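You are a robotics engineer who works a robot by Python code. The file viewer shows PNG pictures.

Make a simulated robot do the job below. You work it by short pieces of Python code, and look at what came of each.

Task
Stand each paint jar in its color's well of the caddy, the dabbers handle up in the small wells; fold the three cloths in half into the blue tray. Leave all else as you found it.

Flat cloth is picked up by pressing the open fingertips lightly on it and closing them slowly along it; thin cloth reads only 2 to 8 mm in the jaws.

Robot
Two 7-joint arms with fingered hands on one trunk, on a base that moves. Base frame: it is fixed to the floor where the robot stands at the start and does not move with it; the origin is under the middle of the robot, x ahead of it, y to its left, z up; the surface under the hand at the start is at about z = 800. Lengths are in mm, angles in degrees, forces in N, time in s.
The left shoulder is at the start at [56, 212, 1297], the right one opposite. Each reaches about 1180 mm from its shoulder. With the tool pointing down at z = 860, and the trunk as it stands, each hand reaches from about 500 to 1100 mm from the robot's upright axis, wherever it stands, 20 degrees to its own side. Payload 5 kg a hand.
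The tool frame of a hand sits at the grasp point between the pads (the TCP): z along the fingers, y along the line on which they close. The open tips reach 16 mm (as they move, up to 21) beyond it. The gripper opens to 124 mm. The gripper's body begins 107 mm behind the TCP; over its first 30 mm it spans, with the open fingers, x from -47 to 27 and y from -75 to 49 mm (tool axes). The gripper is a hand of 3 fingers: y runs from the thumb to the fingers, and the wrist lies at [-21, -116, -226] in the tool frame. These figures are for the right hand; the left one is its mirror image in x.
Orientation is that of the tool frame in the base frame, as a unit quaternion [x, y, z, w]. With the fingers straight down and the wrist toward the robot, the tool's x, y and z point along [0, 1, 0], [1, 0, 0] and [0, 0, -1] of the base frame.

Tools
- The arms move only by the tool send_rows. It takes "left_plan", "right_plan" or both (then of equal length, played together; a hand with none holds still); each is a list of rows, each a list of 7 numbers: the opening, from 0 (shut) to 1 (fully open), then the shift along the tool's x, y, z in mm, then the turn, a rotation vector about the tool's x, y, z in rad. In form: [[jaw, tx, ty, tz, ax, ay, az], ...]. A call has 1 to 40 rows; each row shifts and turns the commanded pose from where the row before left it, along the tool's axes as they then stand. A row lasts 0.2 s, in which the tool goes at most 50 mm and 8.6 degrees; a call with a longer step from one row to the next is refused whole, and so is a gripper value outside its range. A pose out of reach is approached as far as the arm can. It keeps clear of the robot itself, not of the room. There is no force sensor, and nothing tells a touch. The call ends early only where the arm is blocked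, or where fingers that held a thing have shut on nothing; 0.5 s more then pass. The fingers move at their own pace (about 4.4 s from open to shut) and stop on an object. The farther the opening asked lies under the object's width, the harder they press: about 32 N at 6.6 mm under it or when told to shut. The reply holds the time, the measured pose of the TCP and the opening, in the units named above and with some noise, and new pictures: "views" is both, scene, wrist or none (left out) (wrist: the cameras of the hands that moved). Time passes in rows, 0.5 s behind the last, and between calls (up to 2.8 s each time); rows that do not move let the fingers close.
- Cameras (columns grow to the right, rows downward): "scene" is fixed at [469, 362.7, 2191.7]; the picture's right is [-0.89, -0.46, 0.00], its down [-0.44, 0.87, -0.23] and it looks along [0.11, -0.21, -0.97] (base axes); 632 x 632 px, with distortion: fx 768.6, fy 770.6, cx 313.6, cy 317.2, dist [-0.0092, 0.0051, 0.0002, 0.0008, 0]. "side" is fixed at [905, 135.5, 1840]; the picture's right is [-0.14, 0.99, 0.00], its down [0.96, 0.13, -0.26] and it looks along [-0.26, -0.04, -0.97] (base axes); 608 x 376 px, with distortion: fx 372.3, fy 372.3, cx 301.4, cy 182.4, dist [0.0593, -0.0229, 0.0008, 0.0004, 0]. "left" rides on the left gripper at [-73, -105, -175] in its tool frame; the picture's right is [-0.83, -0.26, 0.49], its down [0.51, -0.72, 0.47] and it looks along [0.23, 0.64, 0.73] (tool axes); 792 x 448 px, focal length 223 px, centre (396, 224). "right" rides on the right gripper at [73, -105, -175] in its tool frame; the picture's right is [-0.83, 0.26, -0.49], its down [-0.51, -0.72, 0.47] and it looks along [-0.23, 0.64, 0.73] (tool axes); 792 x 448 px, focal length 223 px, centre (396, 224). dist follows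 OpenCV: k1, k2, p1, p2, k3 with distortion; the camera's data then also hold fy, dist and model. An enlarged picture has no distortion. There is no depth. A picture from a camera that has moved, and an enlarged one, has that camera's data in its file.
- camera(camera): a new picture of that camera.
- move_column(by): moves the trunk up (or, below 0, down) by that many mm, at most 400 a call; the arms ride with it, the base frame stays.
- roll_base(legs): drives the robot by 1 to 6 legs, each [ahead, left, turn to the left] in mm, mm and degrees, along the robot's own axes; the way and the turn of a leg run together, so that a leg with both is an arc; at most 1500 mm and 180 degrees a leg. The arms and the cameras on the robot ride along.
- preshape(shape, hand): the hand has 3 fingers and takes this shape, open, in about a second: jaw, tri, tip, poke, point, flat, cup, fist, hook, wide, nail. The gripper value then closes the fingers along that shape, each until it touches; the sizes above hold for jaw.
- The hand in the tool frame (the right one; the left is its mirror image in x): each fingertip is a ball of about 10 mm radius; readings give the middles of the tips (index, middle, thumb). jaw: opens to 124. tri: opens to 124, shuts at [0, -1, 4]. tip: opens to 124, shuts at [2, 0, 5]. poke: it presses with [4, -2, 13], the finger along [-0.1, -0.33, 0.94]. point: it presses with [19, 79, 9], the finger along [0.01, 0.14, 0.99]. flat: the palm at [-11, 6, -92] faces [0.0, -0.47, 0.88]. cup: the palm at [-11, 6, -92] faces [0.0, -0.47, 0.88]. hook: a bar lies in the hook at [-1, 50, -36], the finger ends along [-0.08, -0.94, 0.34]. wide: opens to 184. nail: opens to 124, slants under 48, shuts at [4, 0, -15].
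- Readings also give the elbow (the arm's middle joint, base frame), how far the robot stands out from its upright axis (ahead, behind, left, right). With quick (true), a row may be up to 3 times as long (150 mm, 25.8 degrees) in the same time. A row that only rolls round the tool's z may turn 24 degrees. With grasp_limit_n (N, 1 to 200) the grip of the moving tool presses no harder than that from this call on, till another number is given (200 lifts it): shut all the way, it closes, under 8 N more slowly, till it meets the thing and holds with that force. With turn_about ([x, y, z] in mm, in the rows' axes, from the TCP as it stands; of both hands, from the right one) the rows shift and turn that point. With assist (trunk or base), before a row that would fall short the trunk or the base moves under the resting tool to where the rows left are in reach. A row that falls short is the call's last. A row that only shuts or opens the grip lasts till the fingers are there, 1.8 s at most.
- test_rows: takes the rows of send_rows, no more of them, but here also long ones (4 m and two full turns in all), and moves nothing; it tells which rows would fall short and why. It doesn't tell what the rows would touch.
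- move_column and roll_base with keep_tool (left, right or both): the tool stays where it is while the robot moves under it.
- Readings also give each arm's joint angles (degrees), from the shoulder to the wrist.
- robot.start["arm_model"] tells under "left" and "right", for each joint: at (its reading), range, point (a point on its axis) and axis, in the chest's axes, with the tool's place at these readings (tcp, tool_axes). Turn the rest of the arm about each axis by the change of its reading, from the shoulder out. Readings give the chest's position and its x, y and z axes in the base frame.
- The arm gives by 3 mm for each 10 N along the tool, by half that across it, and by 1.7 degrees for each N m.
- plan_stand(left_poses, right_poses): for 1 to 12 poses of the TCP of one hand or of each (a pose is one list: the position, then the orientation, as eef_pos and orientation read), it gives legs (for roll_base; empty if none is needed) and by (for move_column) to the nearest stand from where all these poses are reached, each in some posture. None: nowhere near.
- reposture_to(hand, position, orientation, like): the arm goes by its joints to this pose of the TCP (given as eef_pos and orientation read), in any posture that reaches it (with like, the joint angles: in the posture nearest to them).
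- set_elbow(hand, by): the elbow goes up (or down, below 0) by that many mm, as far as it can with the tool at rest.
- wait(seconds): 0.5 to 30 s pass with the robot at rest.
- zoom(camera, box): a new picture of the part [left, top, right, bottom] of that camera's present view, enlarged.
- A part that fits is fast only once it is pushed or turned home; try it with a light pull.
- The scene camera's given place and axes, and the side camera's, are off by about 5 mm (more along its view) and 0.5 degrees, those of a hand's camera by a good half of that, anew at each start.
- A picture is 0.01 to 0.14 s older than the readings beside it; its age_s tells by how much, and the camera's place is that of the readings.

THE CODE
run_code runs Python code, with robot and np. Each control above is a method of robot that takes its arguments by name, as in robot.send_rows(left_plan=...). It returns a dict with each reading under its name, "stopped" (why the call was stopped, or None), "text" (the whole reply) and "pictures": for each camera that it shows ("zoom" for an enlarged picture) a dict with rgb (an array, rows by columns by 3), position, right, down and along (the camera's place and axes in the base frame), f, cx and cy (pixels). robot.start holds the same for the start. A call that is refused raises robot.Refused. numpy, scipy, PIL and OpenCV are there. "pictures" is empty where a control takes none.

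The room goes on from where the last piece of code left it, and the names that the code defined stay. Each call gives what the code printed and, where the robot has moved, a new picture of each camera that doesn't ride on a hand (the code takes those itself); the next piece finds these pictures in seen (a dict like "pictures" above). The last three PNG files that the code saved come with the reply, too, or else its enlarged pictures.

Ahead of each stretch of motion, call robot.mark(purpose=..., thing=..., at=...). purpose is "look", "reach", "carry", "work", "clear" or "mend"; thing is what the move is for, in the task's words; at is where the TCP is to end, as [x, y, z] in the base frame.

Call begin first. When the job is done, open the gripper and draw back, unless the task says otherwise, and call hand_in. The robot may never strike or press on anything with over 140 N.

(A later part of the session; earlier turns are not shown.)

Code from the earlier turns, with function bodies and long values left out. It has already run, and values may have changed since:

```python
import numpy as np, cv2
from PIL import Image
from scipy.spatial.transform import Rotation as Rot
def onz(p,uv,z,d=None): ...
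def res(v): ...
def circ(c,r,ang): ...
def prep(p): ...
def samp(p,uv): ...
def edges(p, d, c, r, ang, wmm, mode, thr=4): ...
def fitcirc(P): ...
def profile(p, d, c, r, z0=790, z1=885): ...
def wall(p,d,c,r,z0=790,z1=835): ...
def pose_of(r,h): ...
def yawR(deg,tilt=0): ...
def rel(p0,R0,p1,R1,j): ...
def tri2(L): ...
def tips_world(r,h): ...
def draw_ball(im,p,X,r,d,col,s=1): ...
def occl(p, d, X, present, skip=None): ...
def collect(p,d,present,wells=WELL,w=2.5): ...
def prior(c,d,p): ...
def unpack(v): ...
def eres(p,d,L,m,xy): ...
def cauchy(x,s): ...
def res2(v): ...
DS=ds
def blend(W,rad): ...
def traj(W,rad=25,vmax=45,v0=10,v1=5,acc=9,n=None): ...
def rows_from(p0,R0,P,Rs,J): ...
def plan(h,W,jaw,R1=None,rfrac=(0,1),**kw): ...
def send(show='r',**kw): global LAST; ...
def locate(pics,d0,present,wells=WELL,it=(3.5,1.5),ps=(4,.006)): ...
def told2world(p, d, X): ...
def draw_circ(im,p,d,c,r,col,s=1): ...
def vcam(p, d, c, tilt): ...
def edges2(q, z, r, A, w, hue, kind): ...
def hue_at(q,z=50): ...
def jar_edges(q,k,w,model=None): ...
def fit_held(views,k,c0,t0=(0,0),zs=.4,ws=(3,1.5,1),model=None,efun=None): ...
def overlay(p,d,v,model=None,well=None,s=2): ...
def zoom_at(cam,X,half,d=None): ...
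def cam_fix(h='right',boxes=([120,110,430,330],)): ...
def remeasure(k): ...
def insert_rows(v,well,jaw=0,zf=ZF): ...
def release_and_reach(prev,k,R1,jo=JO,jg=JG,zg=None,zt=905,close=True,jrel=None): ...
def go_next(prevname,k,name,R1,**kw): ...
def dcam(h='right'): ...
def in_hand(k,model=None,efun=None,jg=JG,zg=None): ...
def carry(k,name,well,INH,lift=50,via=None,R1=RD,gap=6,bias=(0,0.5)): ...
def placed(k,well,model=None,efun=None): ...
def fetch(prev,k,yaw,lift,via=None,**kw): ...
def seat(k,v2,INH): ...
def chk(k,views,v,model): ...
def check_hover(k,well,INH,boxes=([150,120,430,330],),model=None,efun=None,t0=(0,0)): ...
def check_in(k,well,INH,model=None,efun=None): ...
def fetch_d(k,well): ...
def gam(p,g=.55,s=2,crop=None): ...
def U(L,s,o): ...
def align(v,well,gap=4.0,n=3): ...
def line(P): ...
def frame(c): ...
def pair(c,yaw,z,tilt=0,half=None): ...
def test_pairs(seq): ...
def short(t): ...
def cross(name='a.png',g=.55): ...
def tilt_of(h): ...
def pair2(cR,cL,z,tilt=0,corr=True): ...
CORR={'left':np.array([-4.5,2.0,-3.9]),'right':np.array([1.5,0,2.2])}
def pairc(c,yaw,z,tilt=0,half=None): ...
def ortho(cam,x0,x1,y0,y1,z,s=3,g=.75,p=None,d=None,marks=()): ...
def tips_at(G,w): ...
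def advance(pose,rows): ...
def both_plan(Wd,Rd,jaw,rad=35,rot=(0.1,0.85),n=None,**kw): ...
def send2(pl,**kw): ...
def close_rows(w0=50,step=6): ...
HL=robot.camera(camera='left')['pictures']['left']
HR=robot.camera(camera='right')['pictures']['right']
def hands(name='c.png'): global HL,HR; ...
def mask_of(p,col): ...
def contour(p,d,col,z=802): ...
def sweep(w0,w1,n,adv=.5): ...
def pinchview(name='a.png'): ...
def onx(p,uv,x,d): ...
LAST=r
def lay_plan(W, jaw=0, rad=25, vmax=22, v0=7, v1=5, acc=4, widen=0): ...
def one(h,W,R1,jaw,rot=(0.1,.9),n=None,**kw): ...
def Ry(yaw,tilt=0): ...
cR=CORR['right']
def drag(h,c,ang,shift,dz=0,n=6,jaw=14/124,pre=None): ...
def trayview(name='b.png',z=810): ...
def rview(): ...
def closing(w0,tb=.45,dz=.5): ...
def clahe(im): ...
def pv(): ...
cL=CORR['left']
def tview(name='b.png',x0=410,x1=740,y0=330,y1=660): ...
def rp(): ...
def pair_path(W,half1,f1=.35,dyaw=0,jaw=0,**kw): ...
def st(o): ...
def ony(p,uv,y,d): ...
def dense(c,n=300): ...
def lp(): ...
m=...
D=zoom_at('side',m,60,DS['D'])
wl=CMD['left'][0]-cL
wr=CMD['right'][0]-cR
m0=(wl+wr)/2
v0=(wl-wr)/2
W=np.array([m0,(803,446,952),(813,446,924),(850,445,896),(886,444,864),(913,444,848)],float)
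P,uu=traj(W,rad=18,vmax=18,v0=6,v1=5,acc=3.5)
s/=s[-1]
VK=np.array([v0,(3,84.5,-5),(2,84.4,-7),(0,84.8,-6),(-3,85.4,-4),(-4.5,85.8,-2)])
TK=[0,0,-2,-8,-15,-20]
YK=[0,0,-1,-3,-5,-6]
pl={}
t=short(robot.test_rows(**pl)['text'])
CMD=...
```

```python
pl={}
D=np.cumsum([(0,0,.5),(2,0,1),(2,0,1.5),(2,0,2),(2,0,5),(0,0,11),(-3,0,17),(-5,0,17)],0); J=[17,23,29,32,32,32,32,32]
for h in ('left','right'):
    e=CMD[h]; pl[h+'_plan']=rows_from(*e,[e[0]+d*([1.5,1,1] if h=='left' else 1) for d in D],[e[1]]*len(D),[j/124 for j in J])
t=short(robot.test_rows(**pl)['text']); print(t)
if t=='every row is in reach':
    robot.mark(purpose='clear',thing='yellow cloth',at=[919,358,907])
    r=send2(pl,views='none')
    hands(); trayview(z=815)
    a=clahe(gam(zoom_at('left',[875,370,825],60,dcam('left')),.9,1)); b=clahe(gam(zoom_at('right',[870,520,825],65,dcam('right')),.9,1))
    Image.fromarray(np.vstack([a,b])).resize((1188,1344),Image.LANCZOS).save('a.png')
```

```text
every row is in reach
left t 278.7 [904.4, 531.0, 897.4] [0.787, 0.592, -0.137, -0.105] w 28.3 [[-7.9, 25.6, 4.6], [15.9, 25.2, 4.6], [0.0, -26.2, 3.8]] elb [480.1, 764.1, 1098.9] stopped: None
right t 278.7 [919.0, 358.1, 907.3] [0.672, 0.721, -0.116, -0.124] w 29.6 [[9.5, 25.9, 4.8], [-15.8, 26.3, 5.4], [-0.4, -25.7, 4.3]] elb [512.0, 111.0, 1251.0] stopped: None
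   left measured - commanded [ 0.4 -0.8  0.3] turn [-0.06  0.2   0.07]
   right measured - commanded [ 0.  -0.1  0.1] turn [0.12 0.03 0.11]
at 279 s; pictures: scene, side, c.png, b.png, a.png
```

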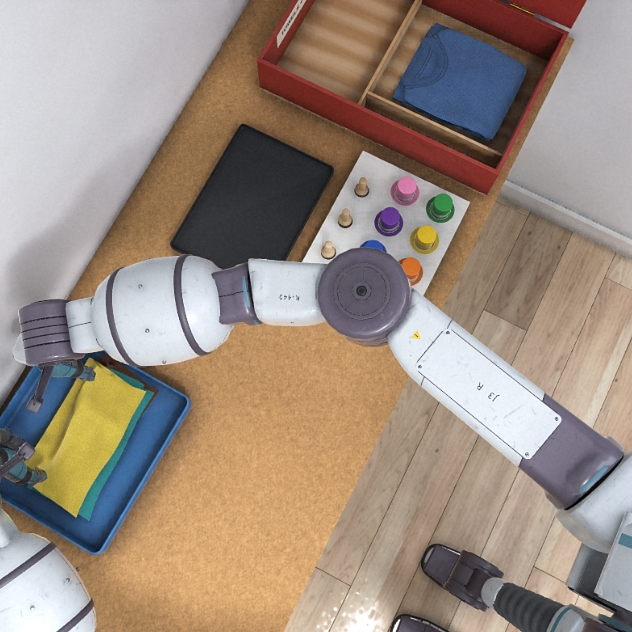

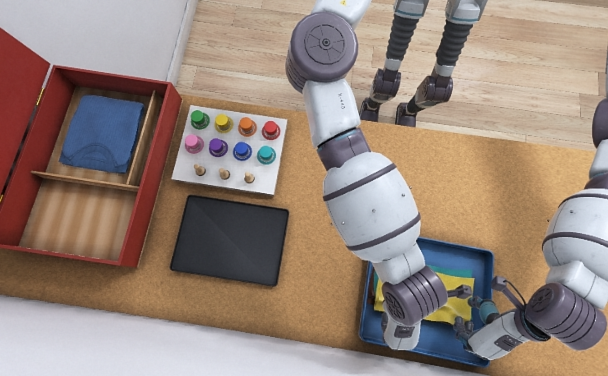

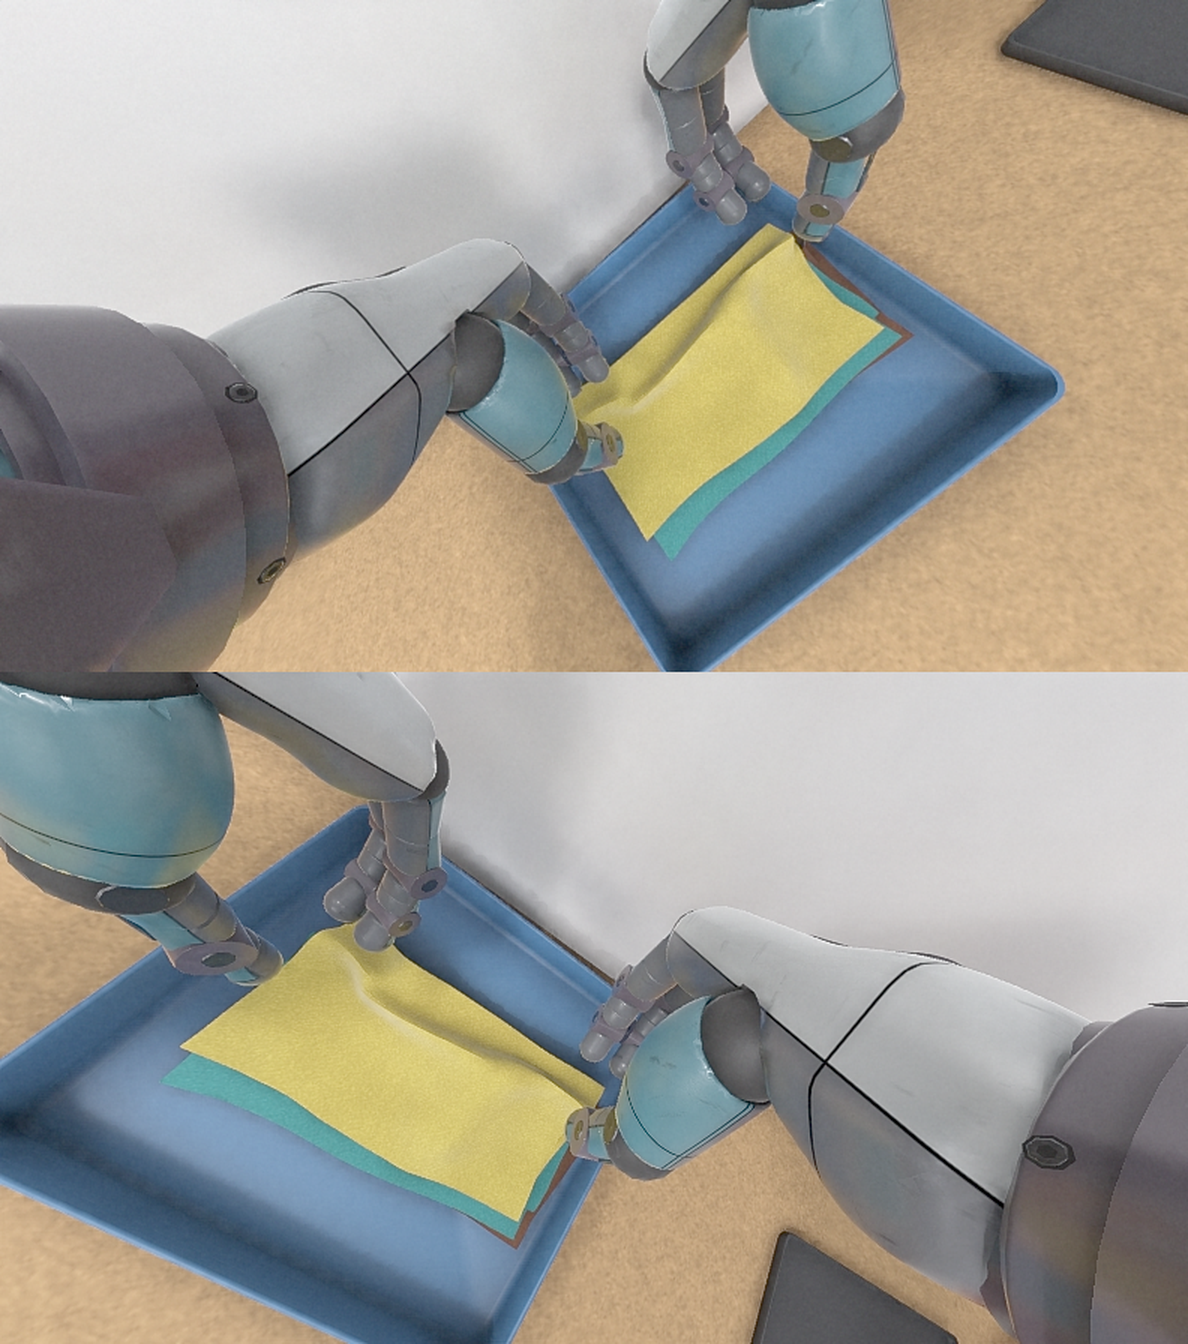

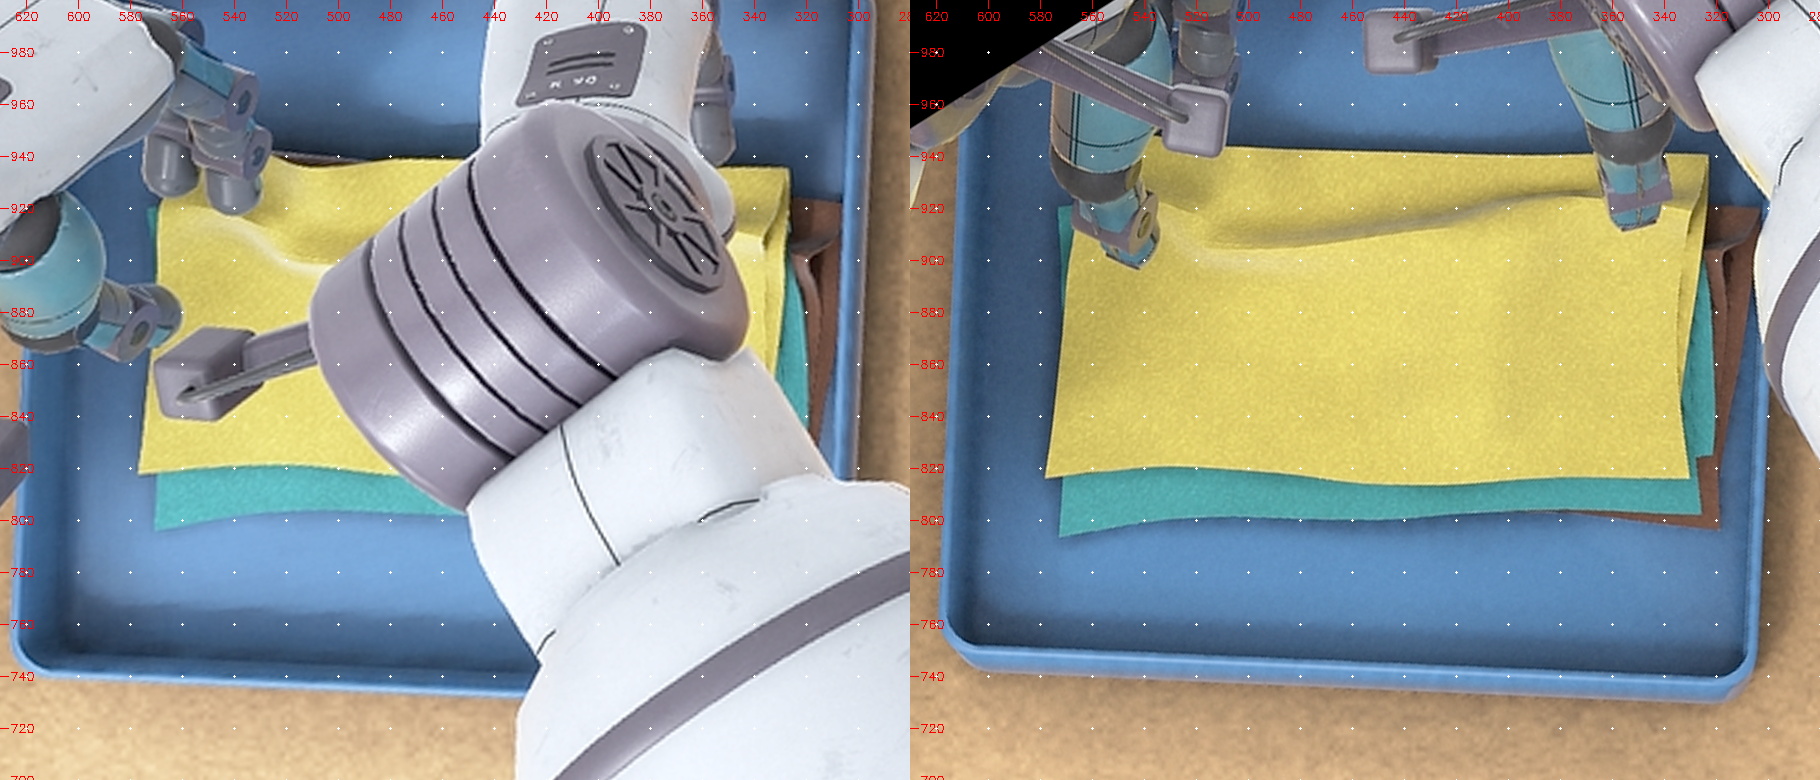

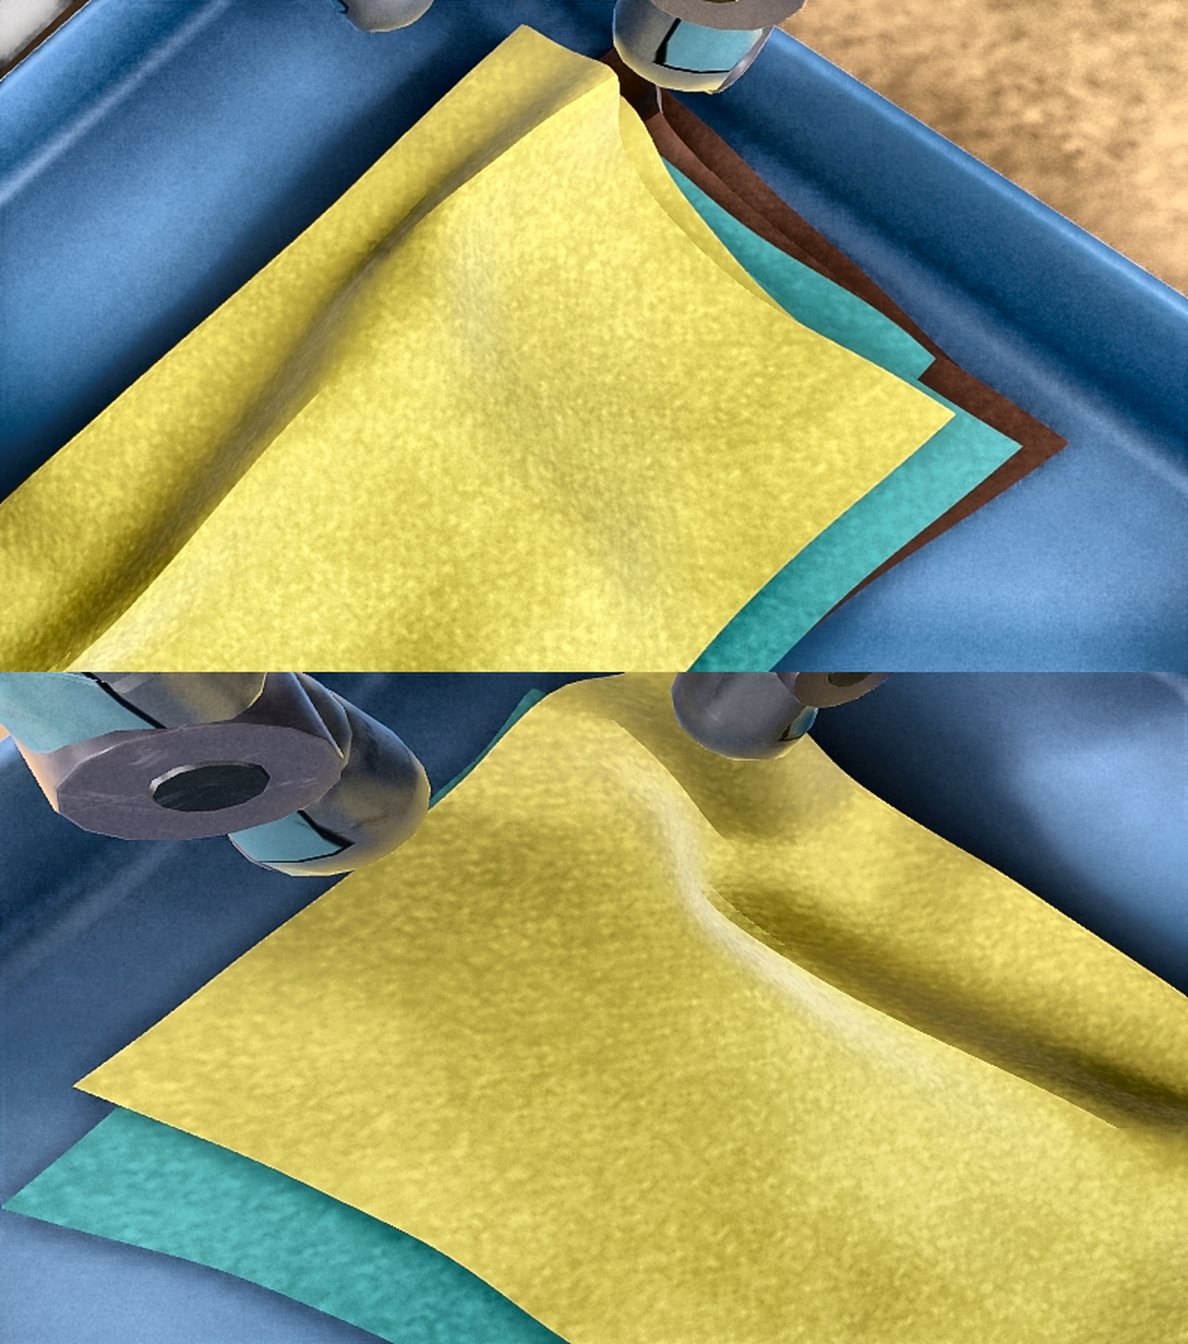

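```python
Wd={'left':[CMD['left'][0]+[-50,8,22],np.array([590,650,915.])],'right':[CMD['right'][0]+[-50,-5,22],np.array([590,300,925.])]}
pl=both_plan(Wd,{'left':Ry(-8),'right':Ry(4)},lambda h,i,P:.6 if i<2 else 1.,rad=35,rot=(.05,.85),v0=8,v1=5,acc=6,vmax=36)
t=short(robot.test_rows(**pl)['text']); print(len(pl['left_plan']),t)
if t=='every row is in reach':
    robot.mark(purpose='clear',thing='yellow cloth',at=[590,300,925])
    r=send2(pl,views='none')
    hands(); trayview(z=818)
    PL=zoom_at('left',[870,470,820],62,dcam('left')); PR=zoom_at('right',[870,440,820],62,dcam('right'))
    Image.fromarray(np.vstack([clahe(gam(PL,.9,1)),clahe(gam(PR,.9,1))])).resize((1584,1792),Image.LANCZOS).save('a.png')
```

```text
14 every row is in reach
left t 282.6 [590.2, 649.9, 914.4] [0.754, 0.657, -0.001, -0.001] w 123.0 [[-8.8, 69.3, 5.1], [15.7, 71.0, 5.6], [0.1, -72.8, 2.0]] elb [225.0, 1036.1, 1037.9] stopped: None
right t 282.6 [589.9, 300.5, 924.9] [0.682, 0.731, 0.0, 0.001] w 117.1 [[8.7, 70.4, 3.8], [-16.4, 71.7, 4.9], [-0.2, -71.6, 1.7]] elb [344.9, -135.0, 1269.1] stopped: None
   left measured - commanded [ 0.2 -0.1 -0.6] turn [ 0.16 -0.01 -0.13]
   right measured - commanded [-0.1  0.5 -0.1] turn [-0.08 -0.08  0.03]
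at 285 s; pictures: scene, side, c.png, b.png, a.png
```

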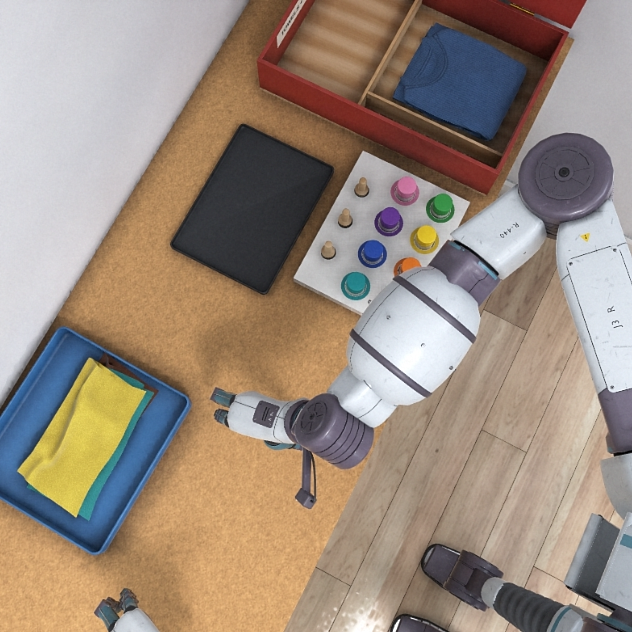

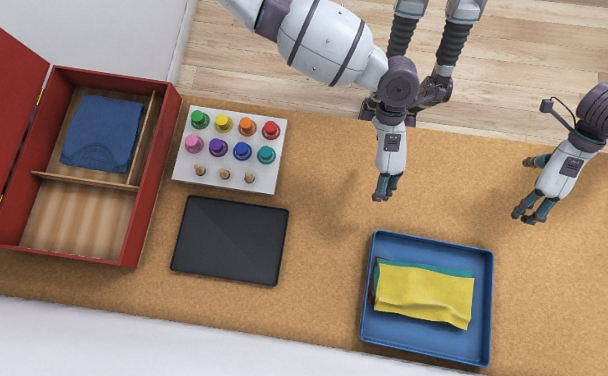

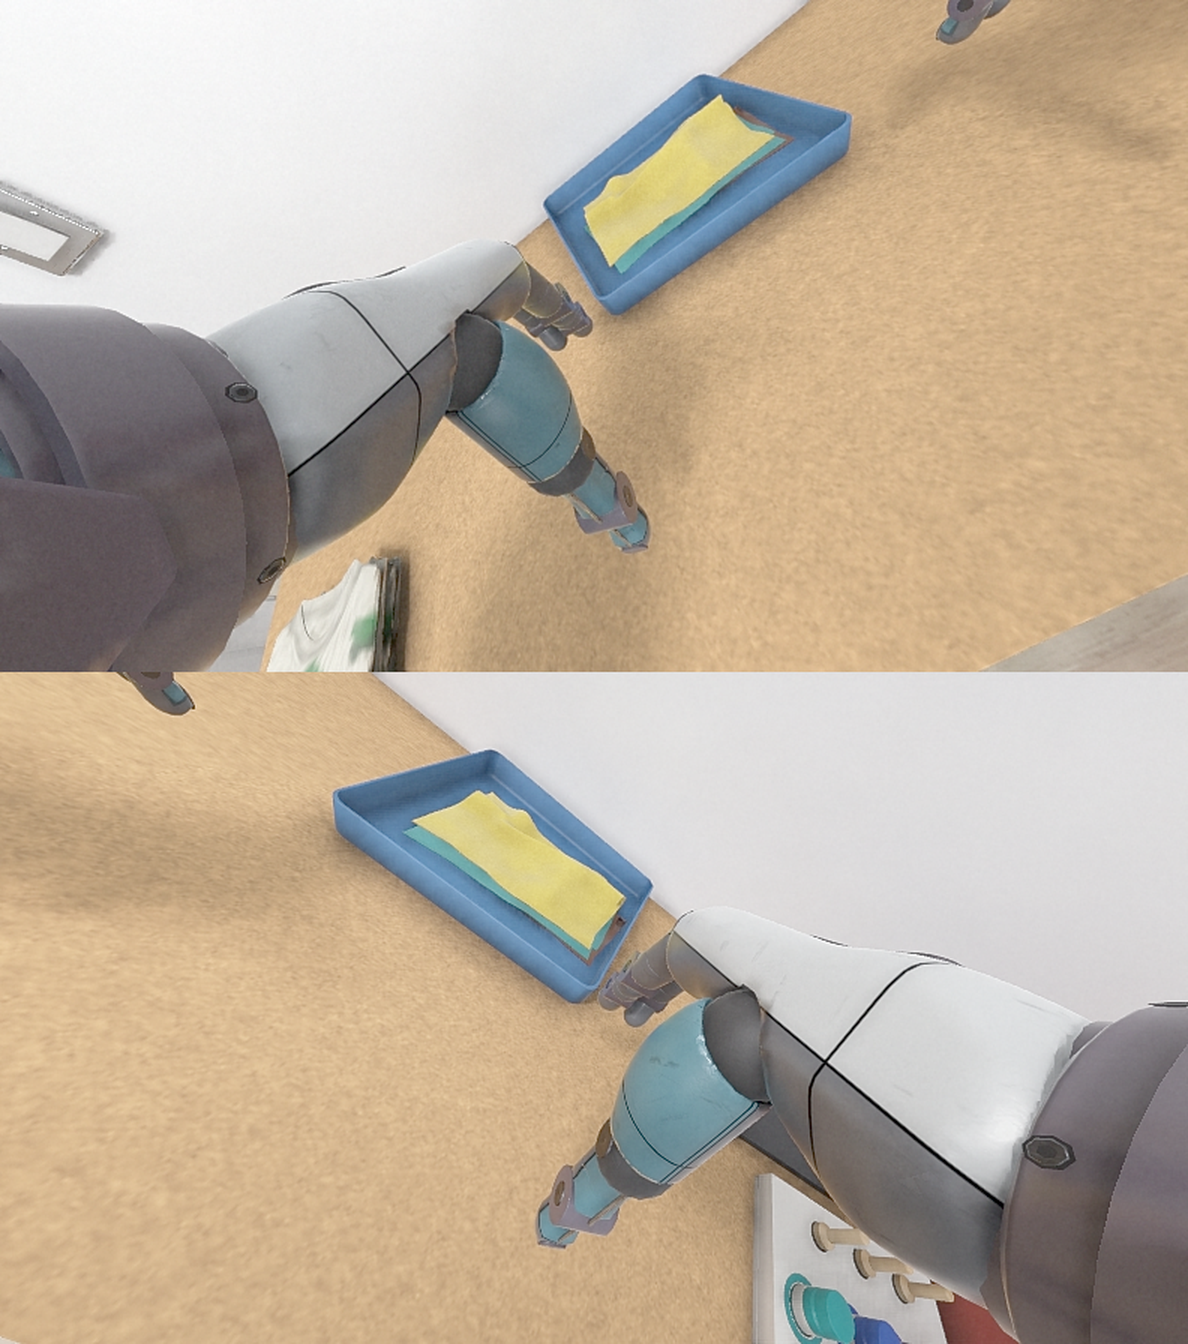

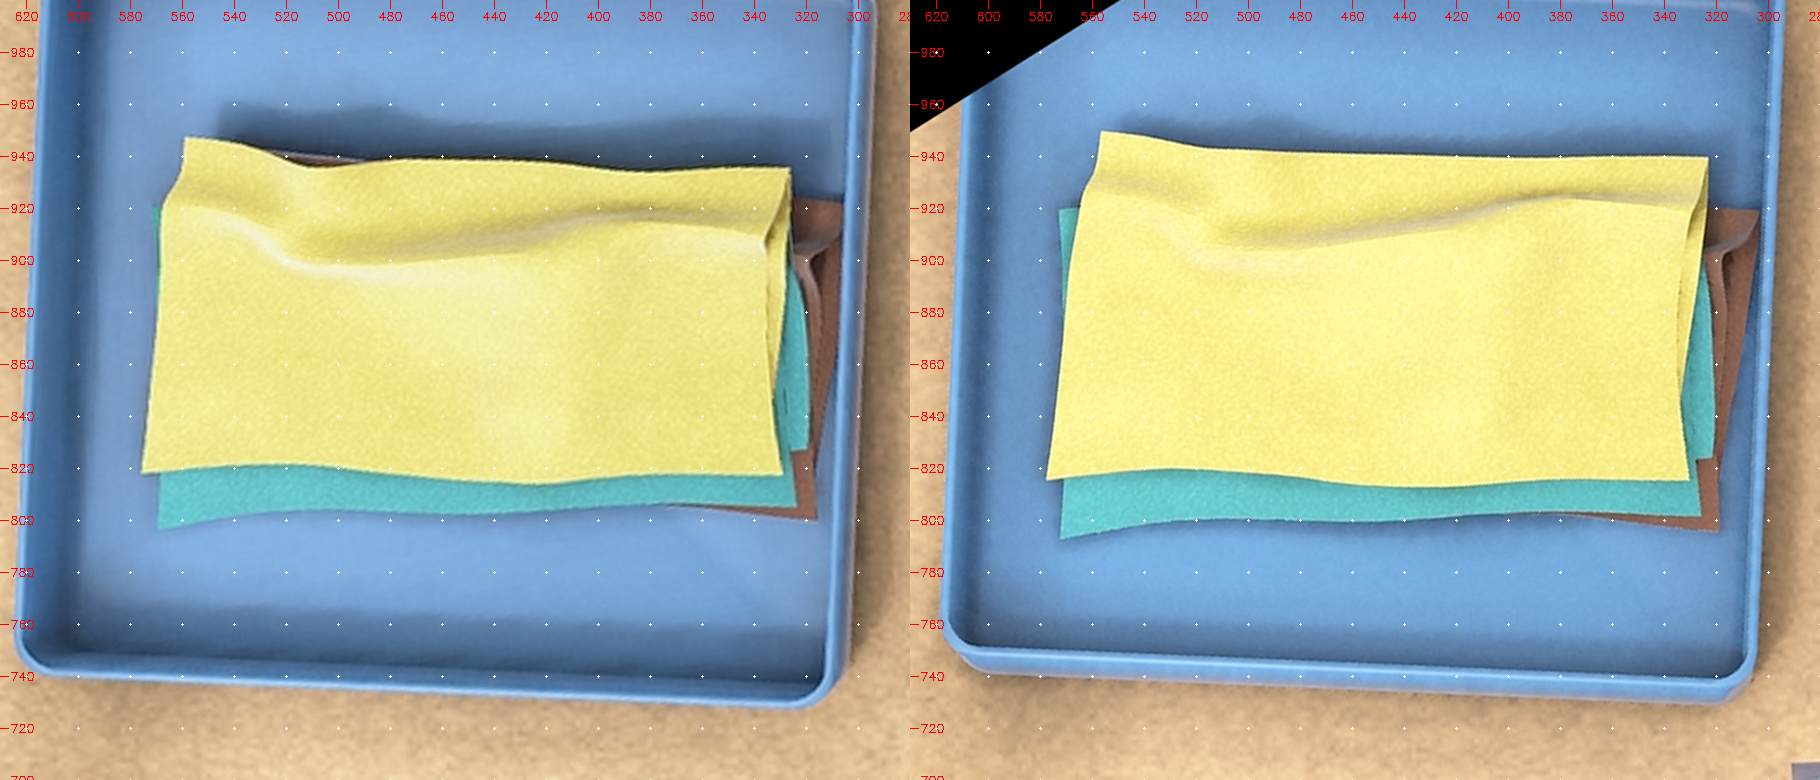

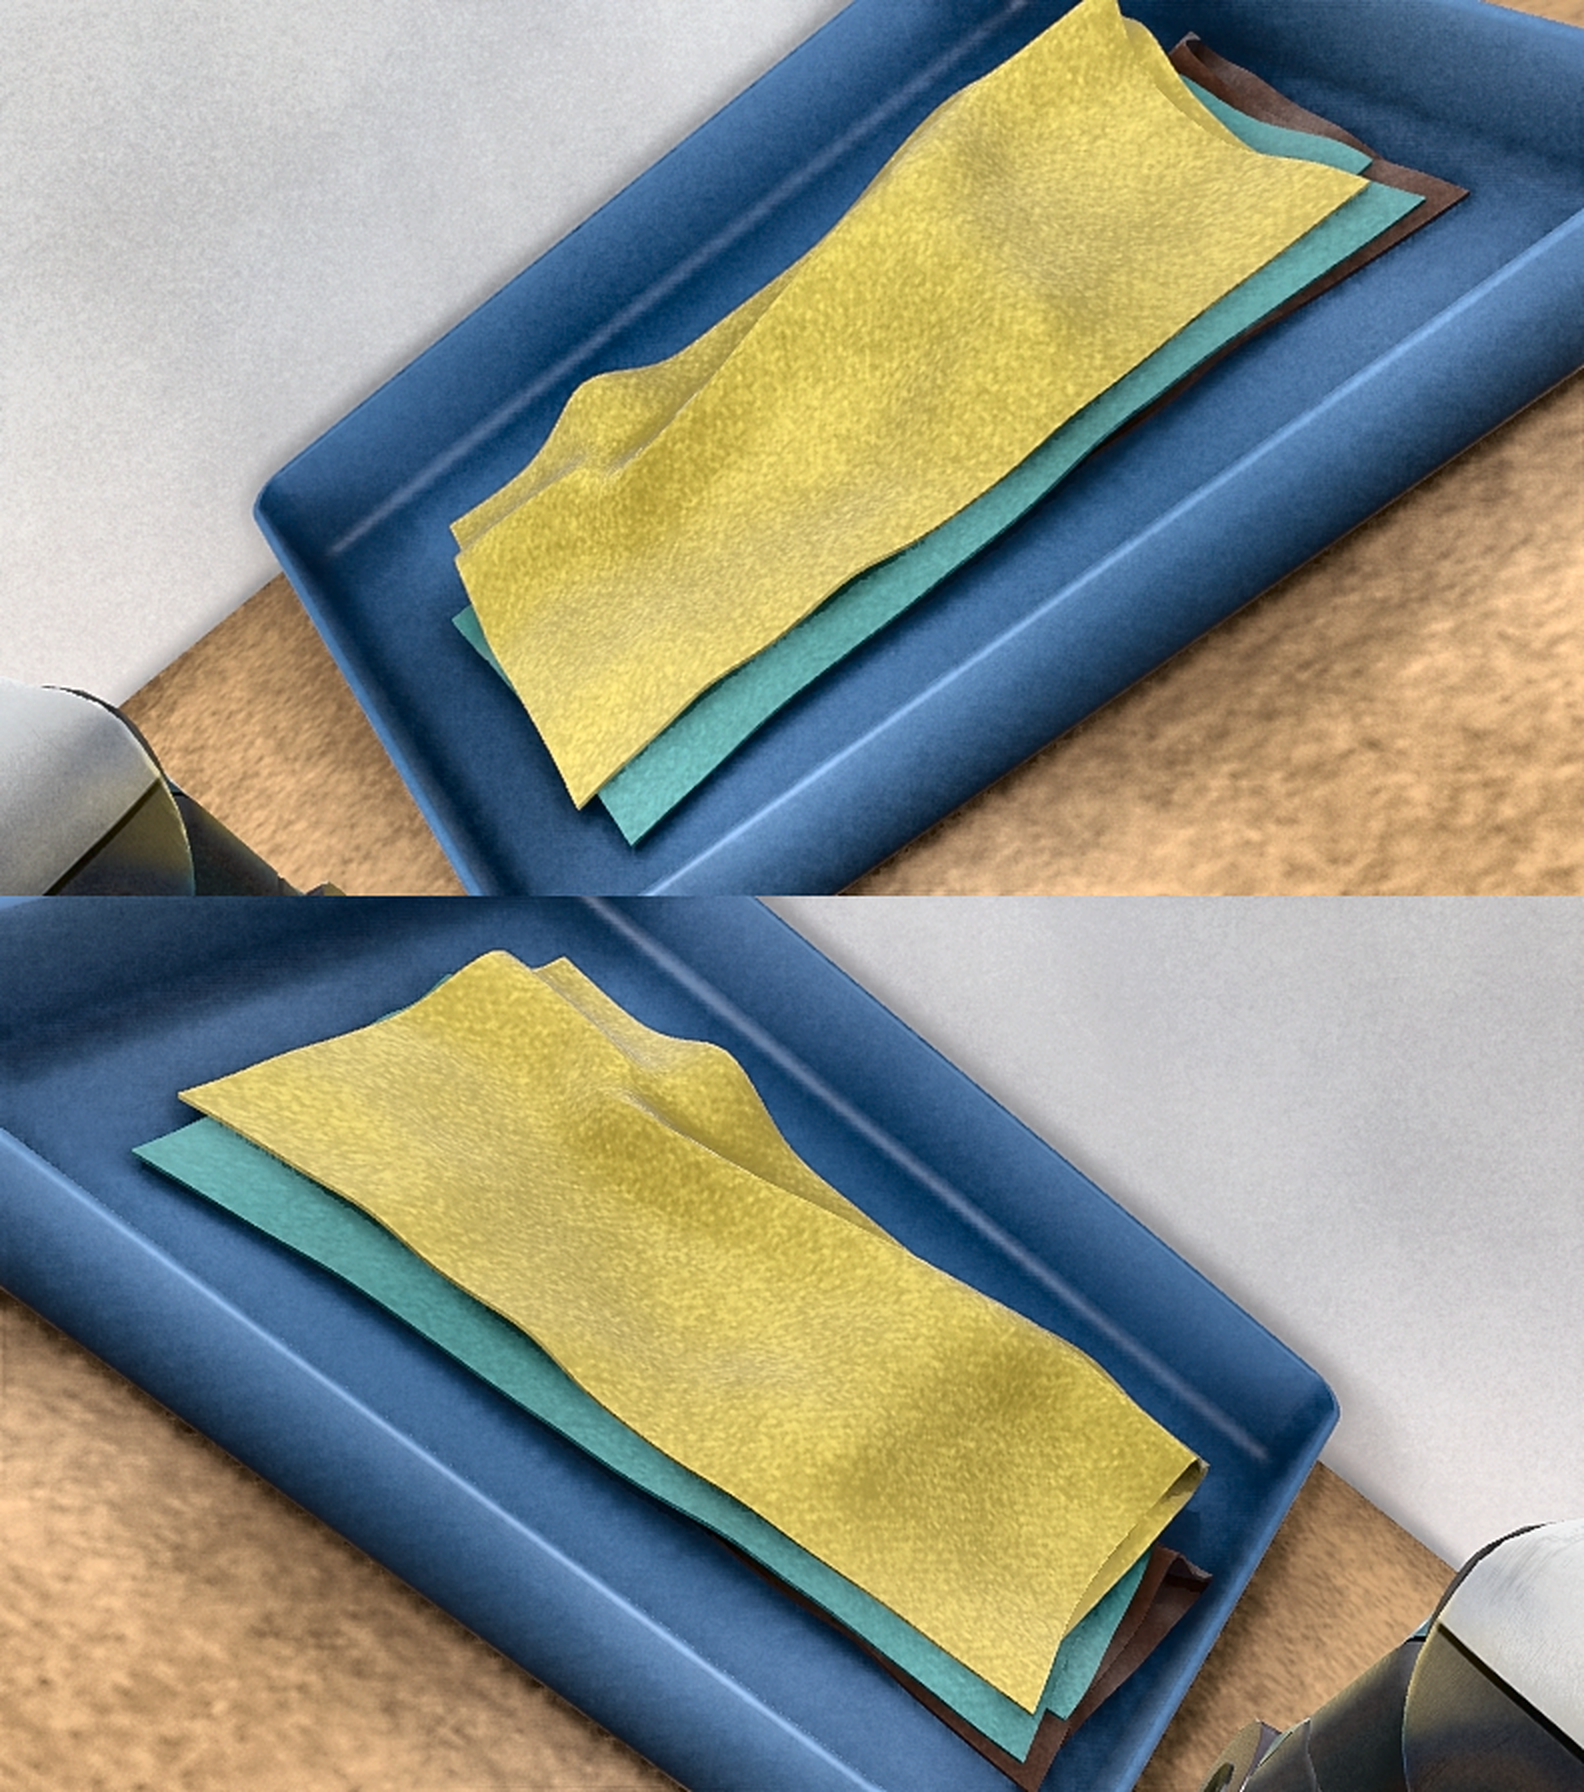

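```python
from PIL import Image
r1 = robot.camera(camera="scene")
r2 = robot.camera(camera="side")
a = r1["pictures"]["scene"]["rgb"]; b = r2["pictures"]["side"]["rgb"]
Image.fromarray(np.asarray(a).astype(np.uint8)).resize((1264,1264), Image.LANCZOS).save("/tmp/final_scene.png")
Image.fromarray(np.asarray(b).astype(np.uint8)).resize((1216,752), Image.LANCZOS).save("/tmp/final_side.png")
print(r2["text"][:1200])
```

```text
taken
at 287 s; pictures: final_scene.png, final_side.png
```

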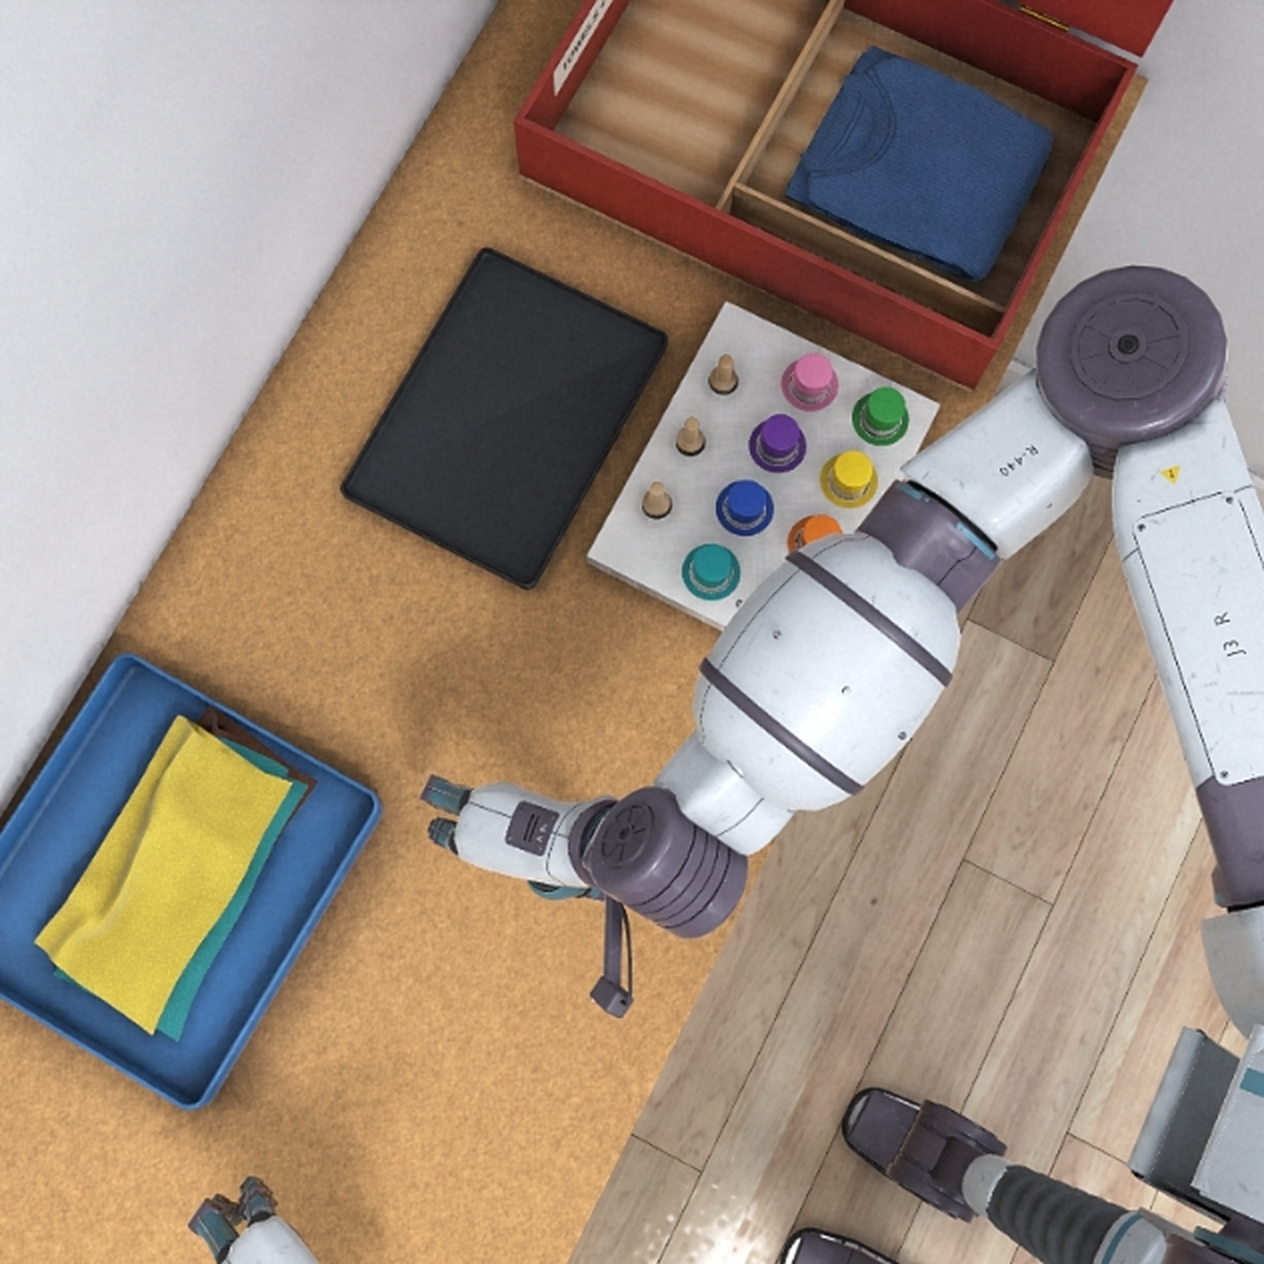

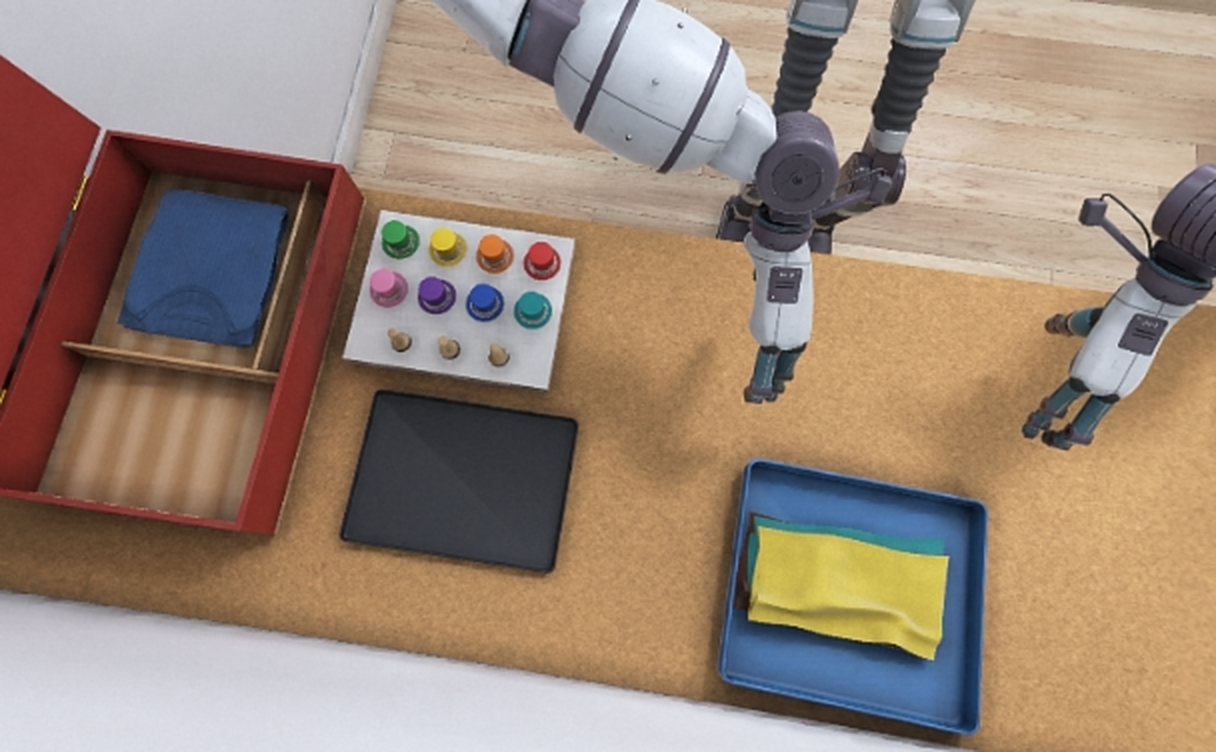

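Request:
hand_in()

```text
Handed in.
```

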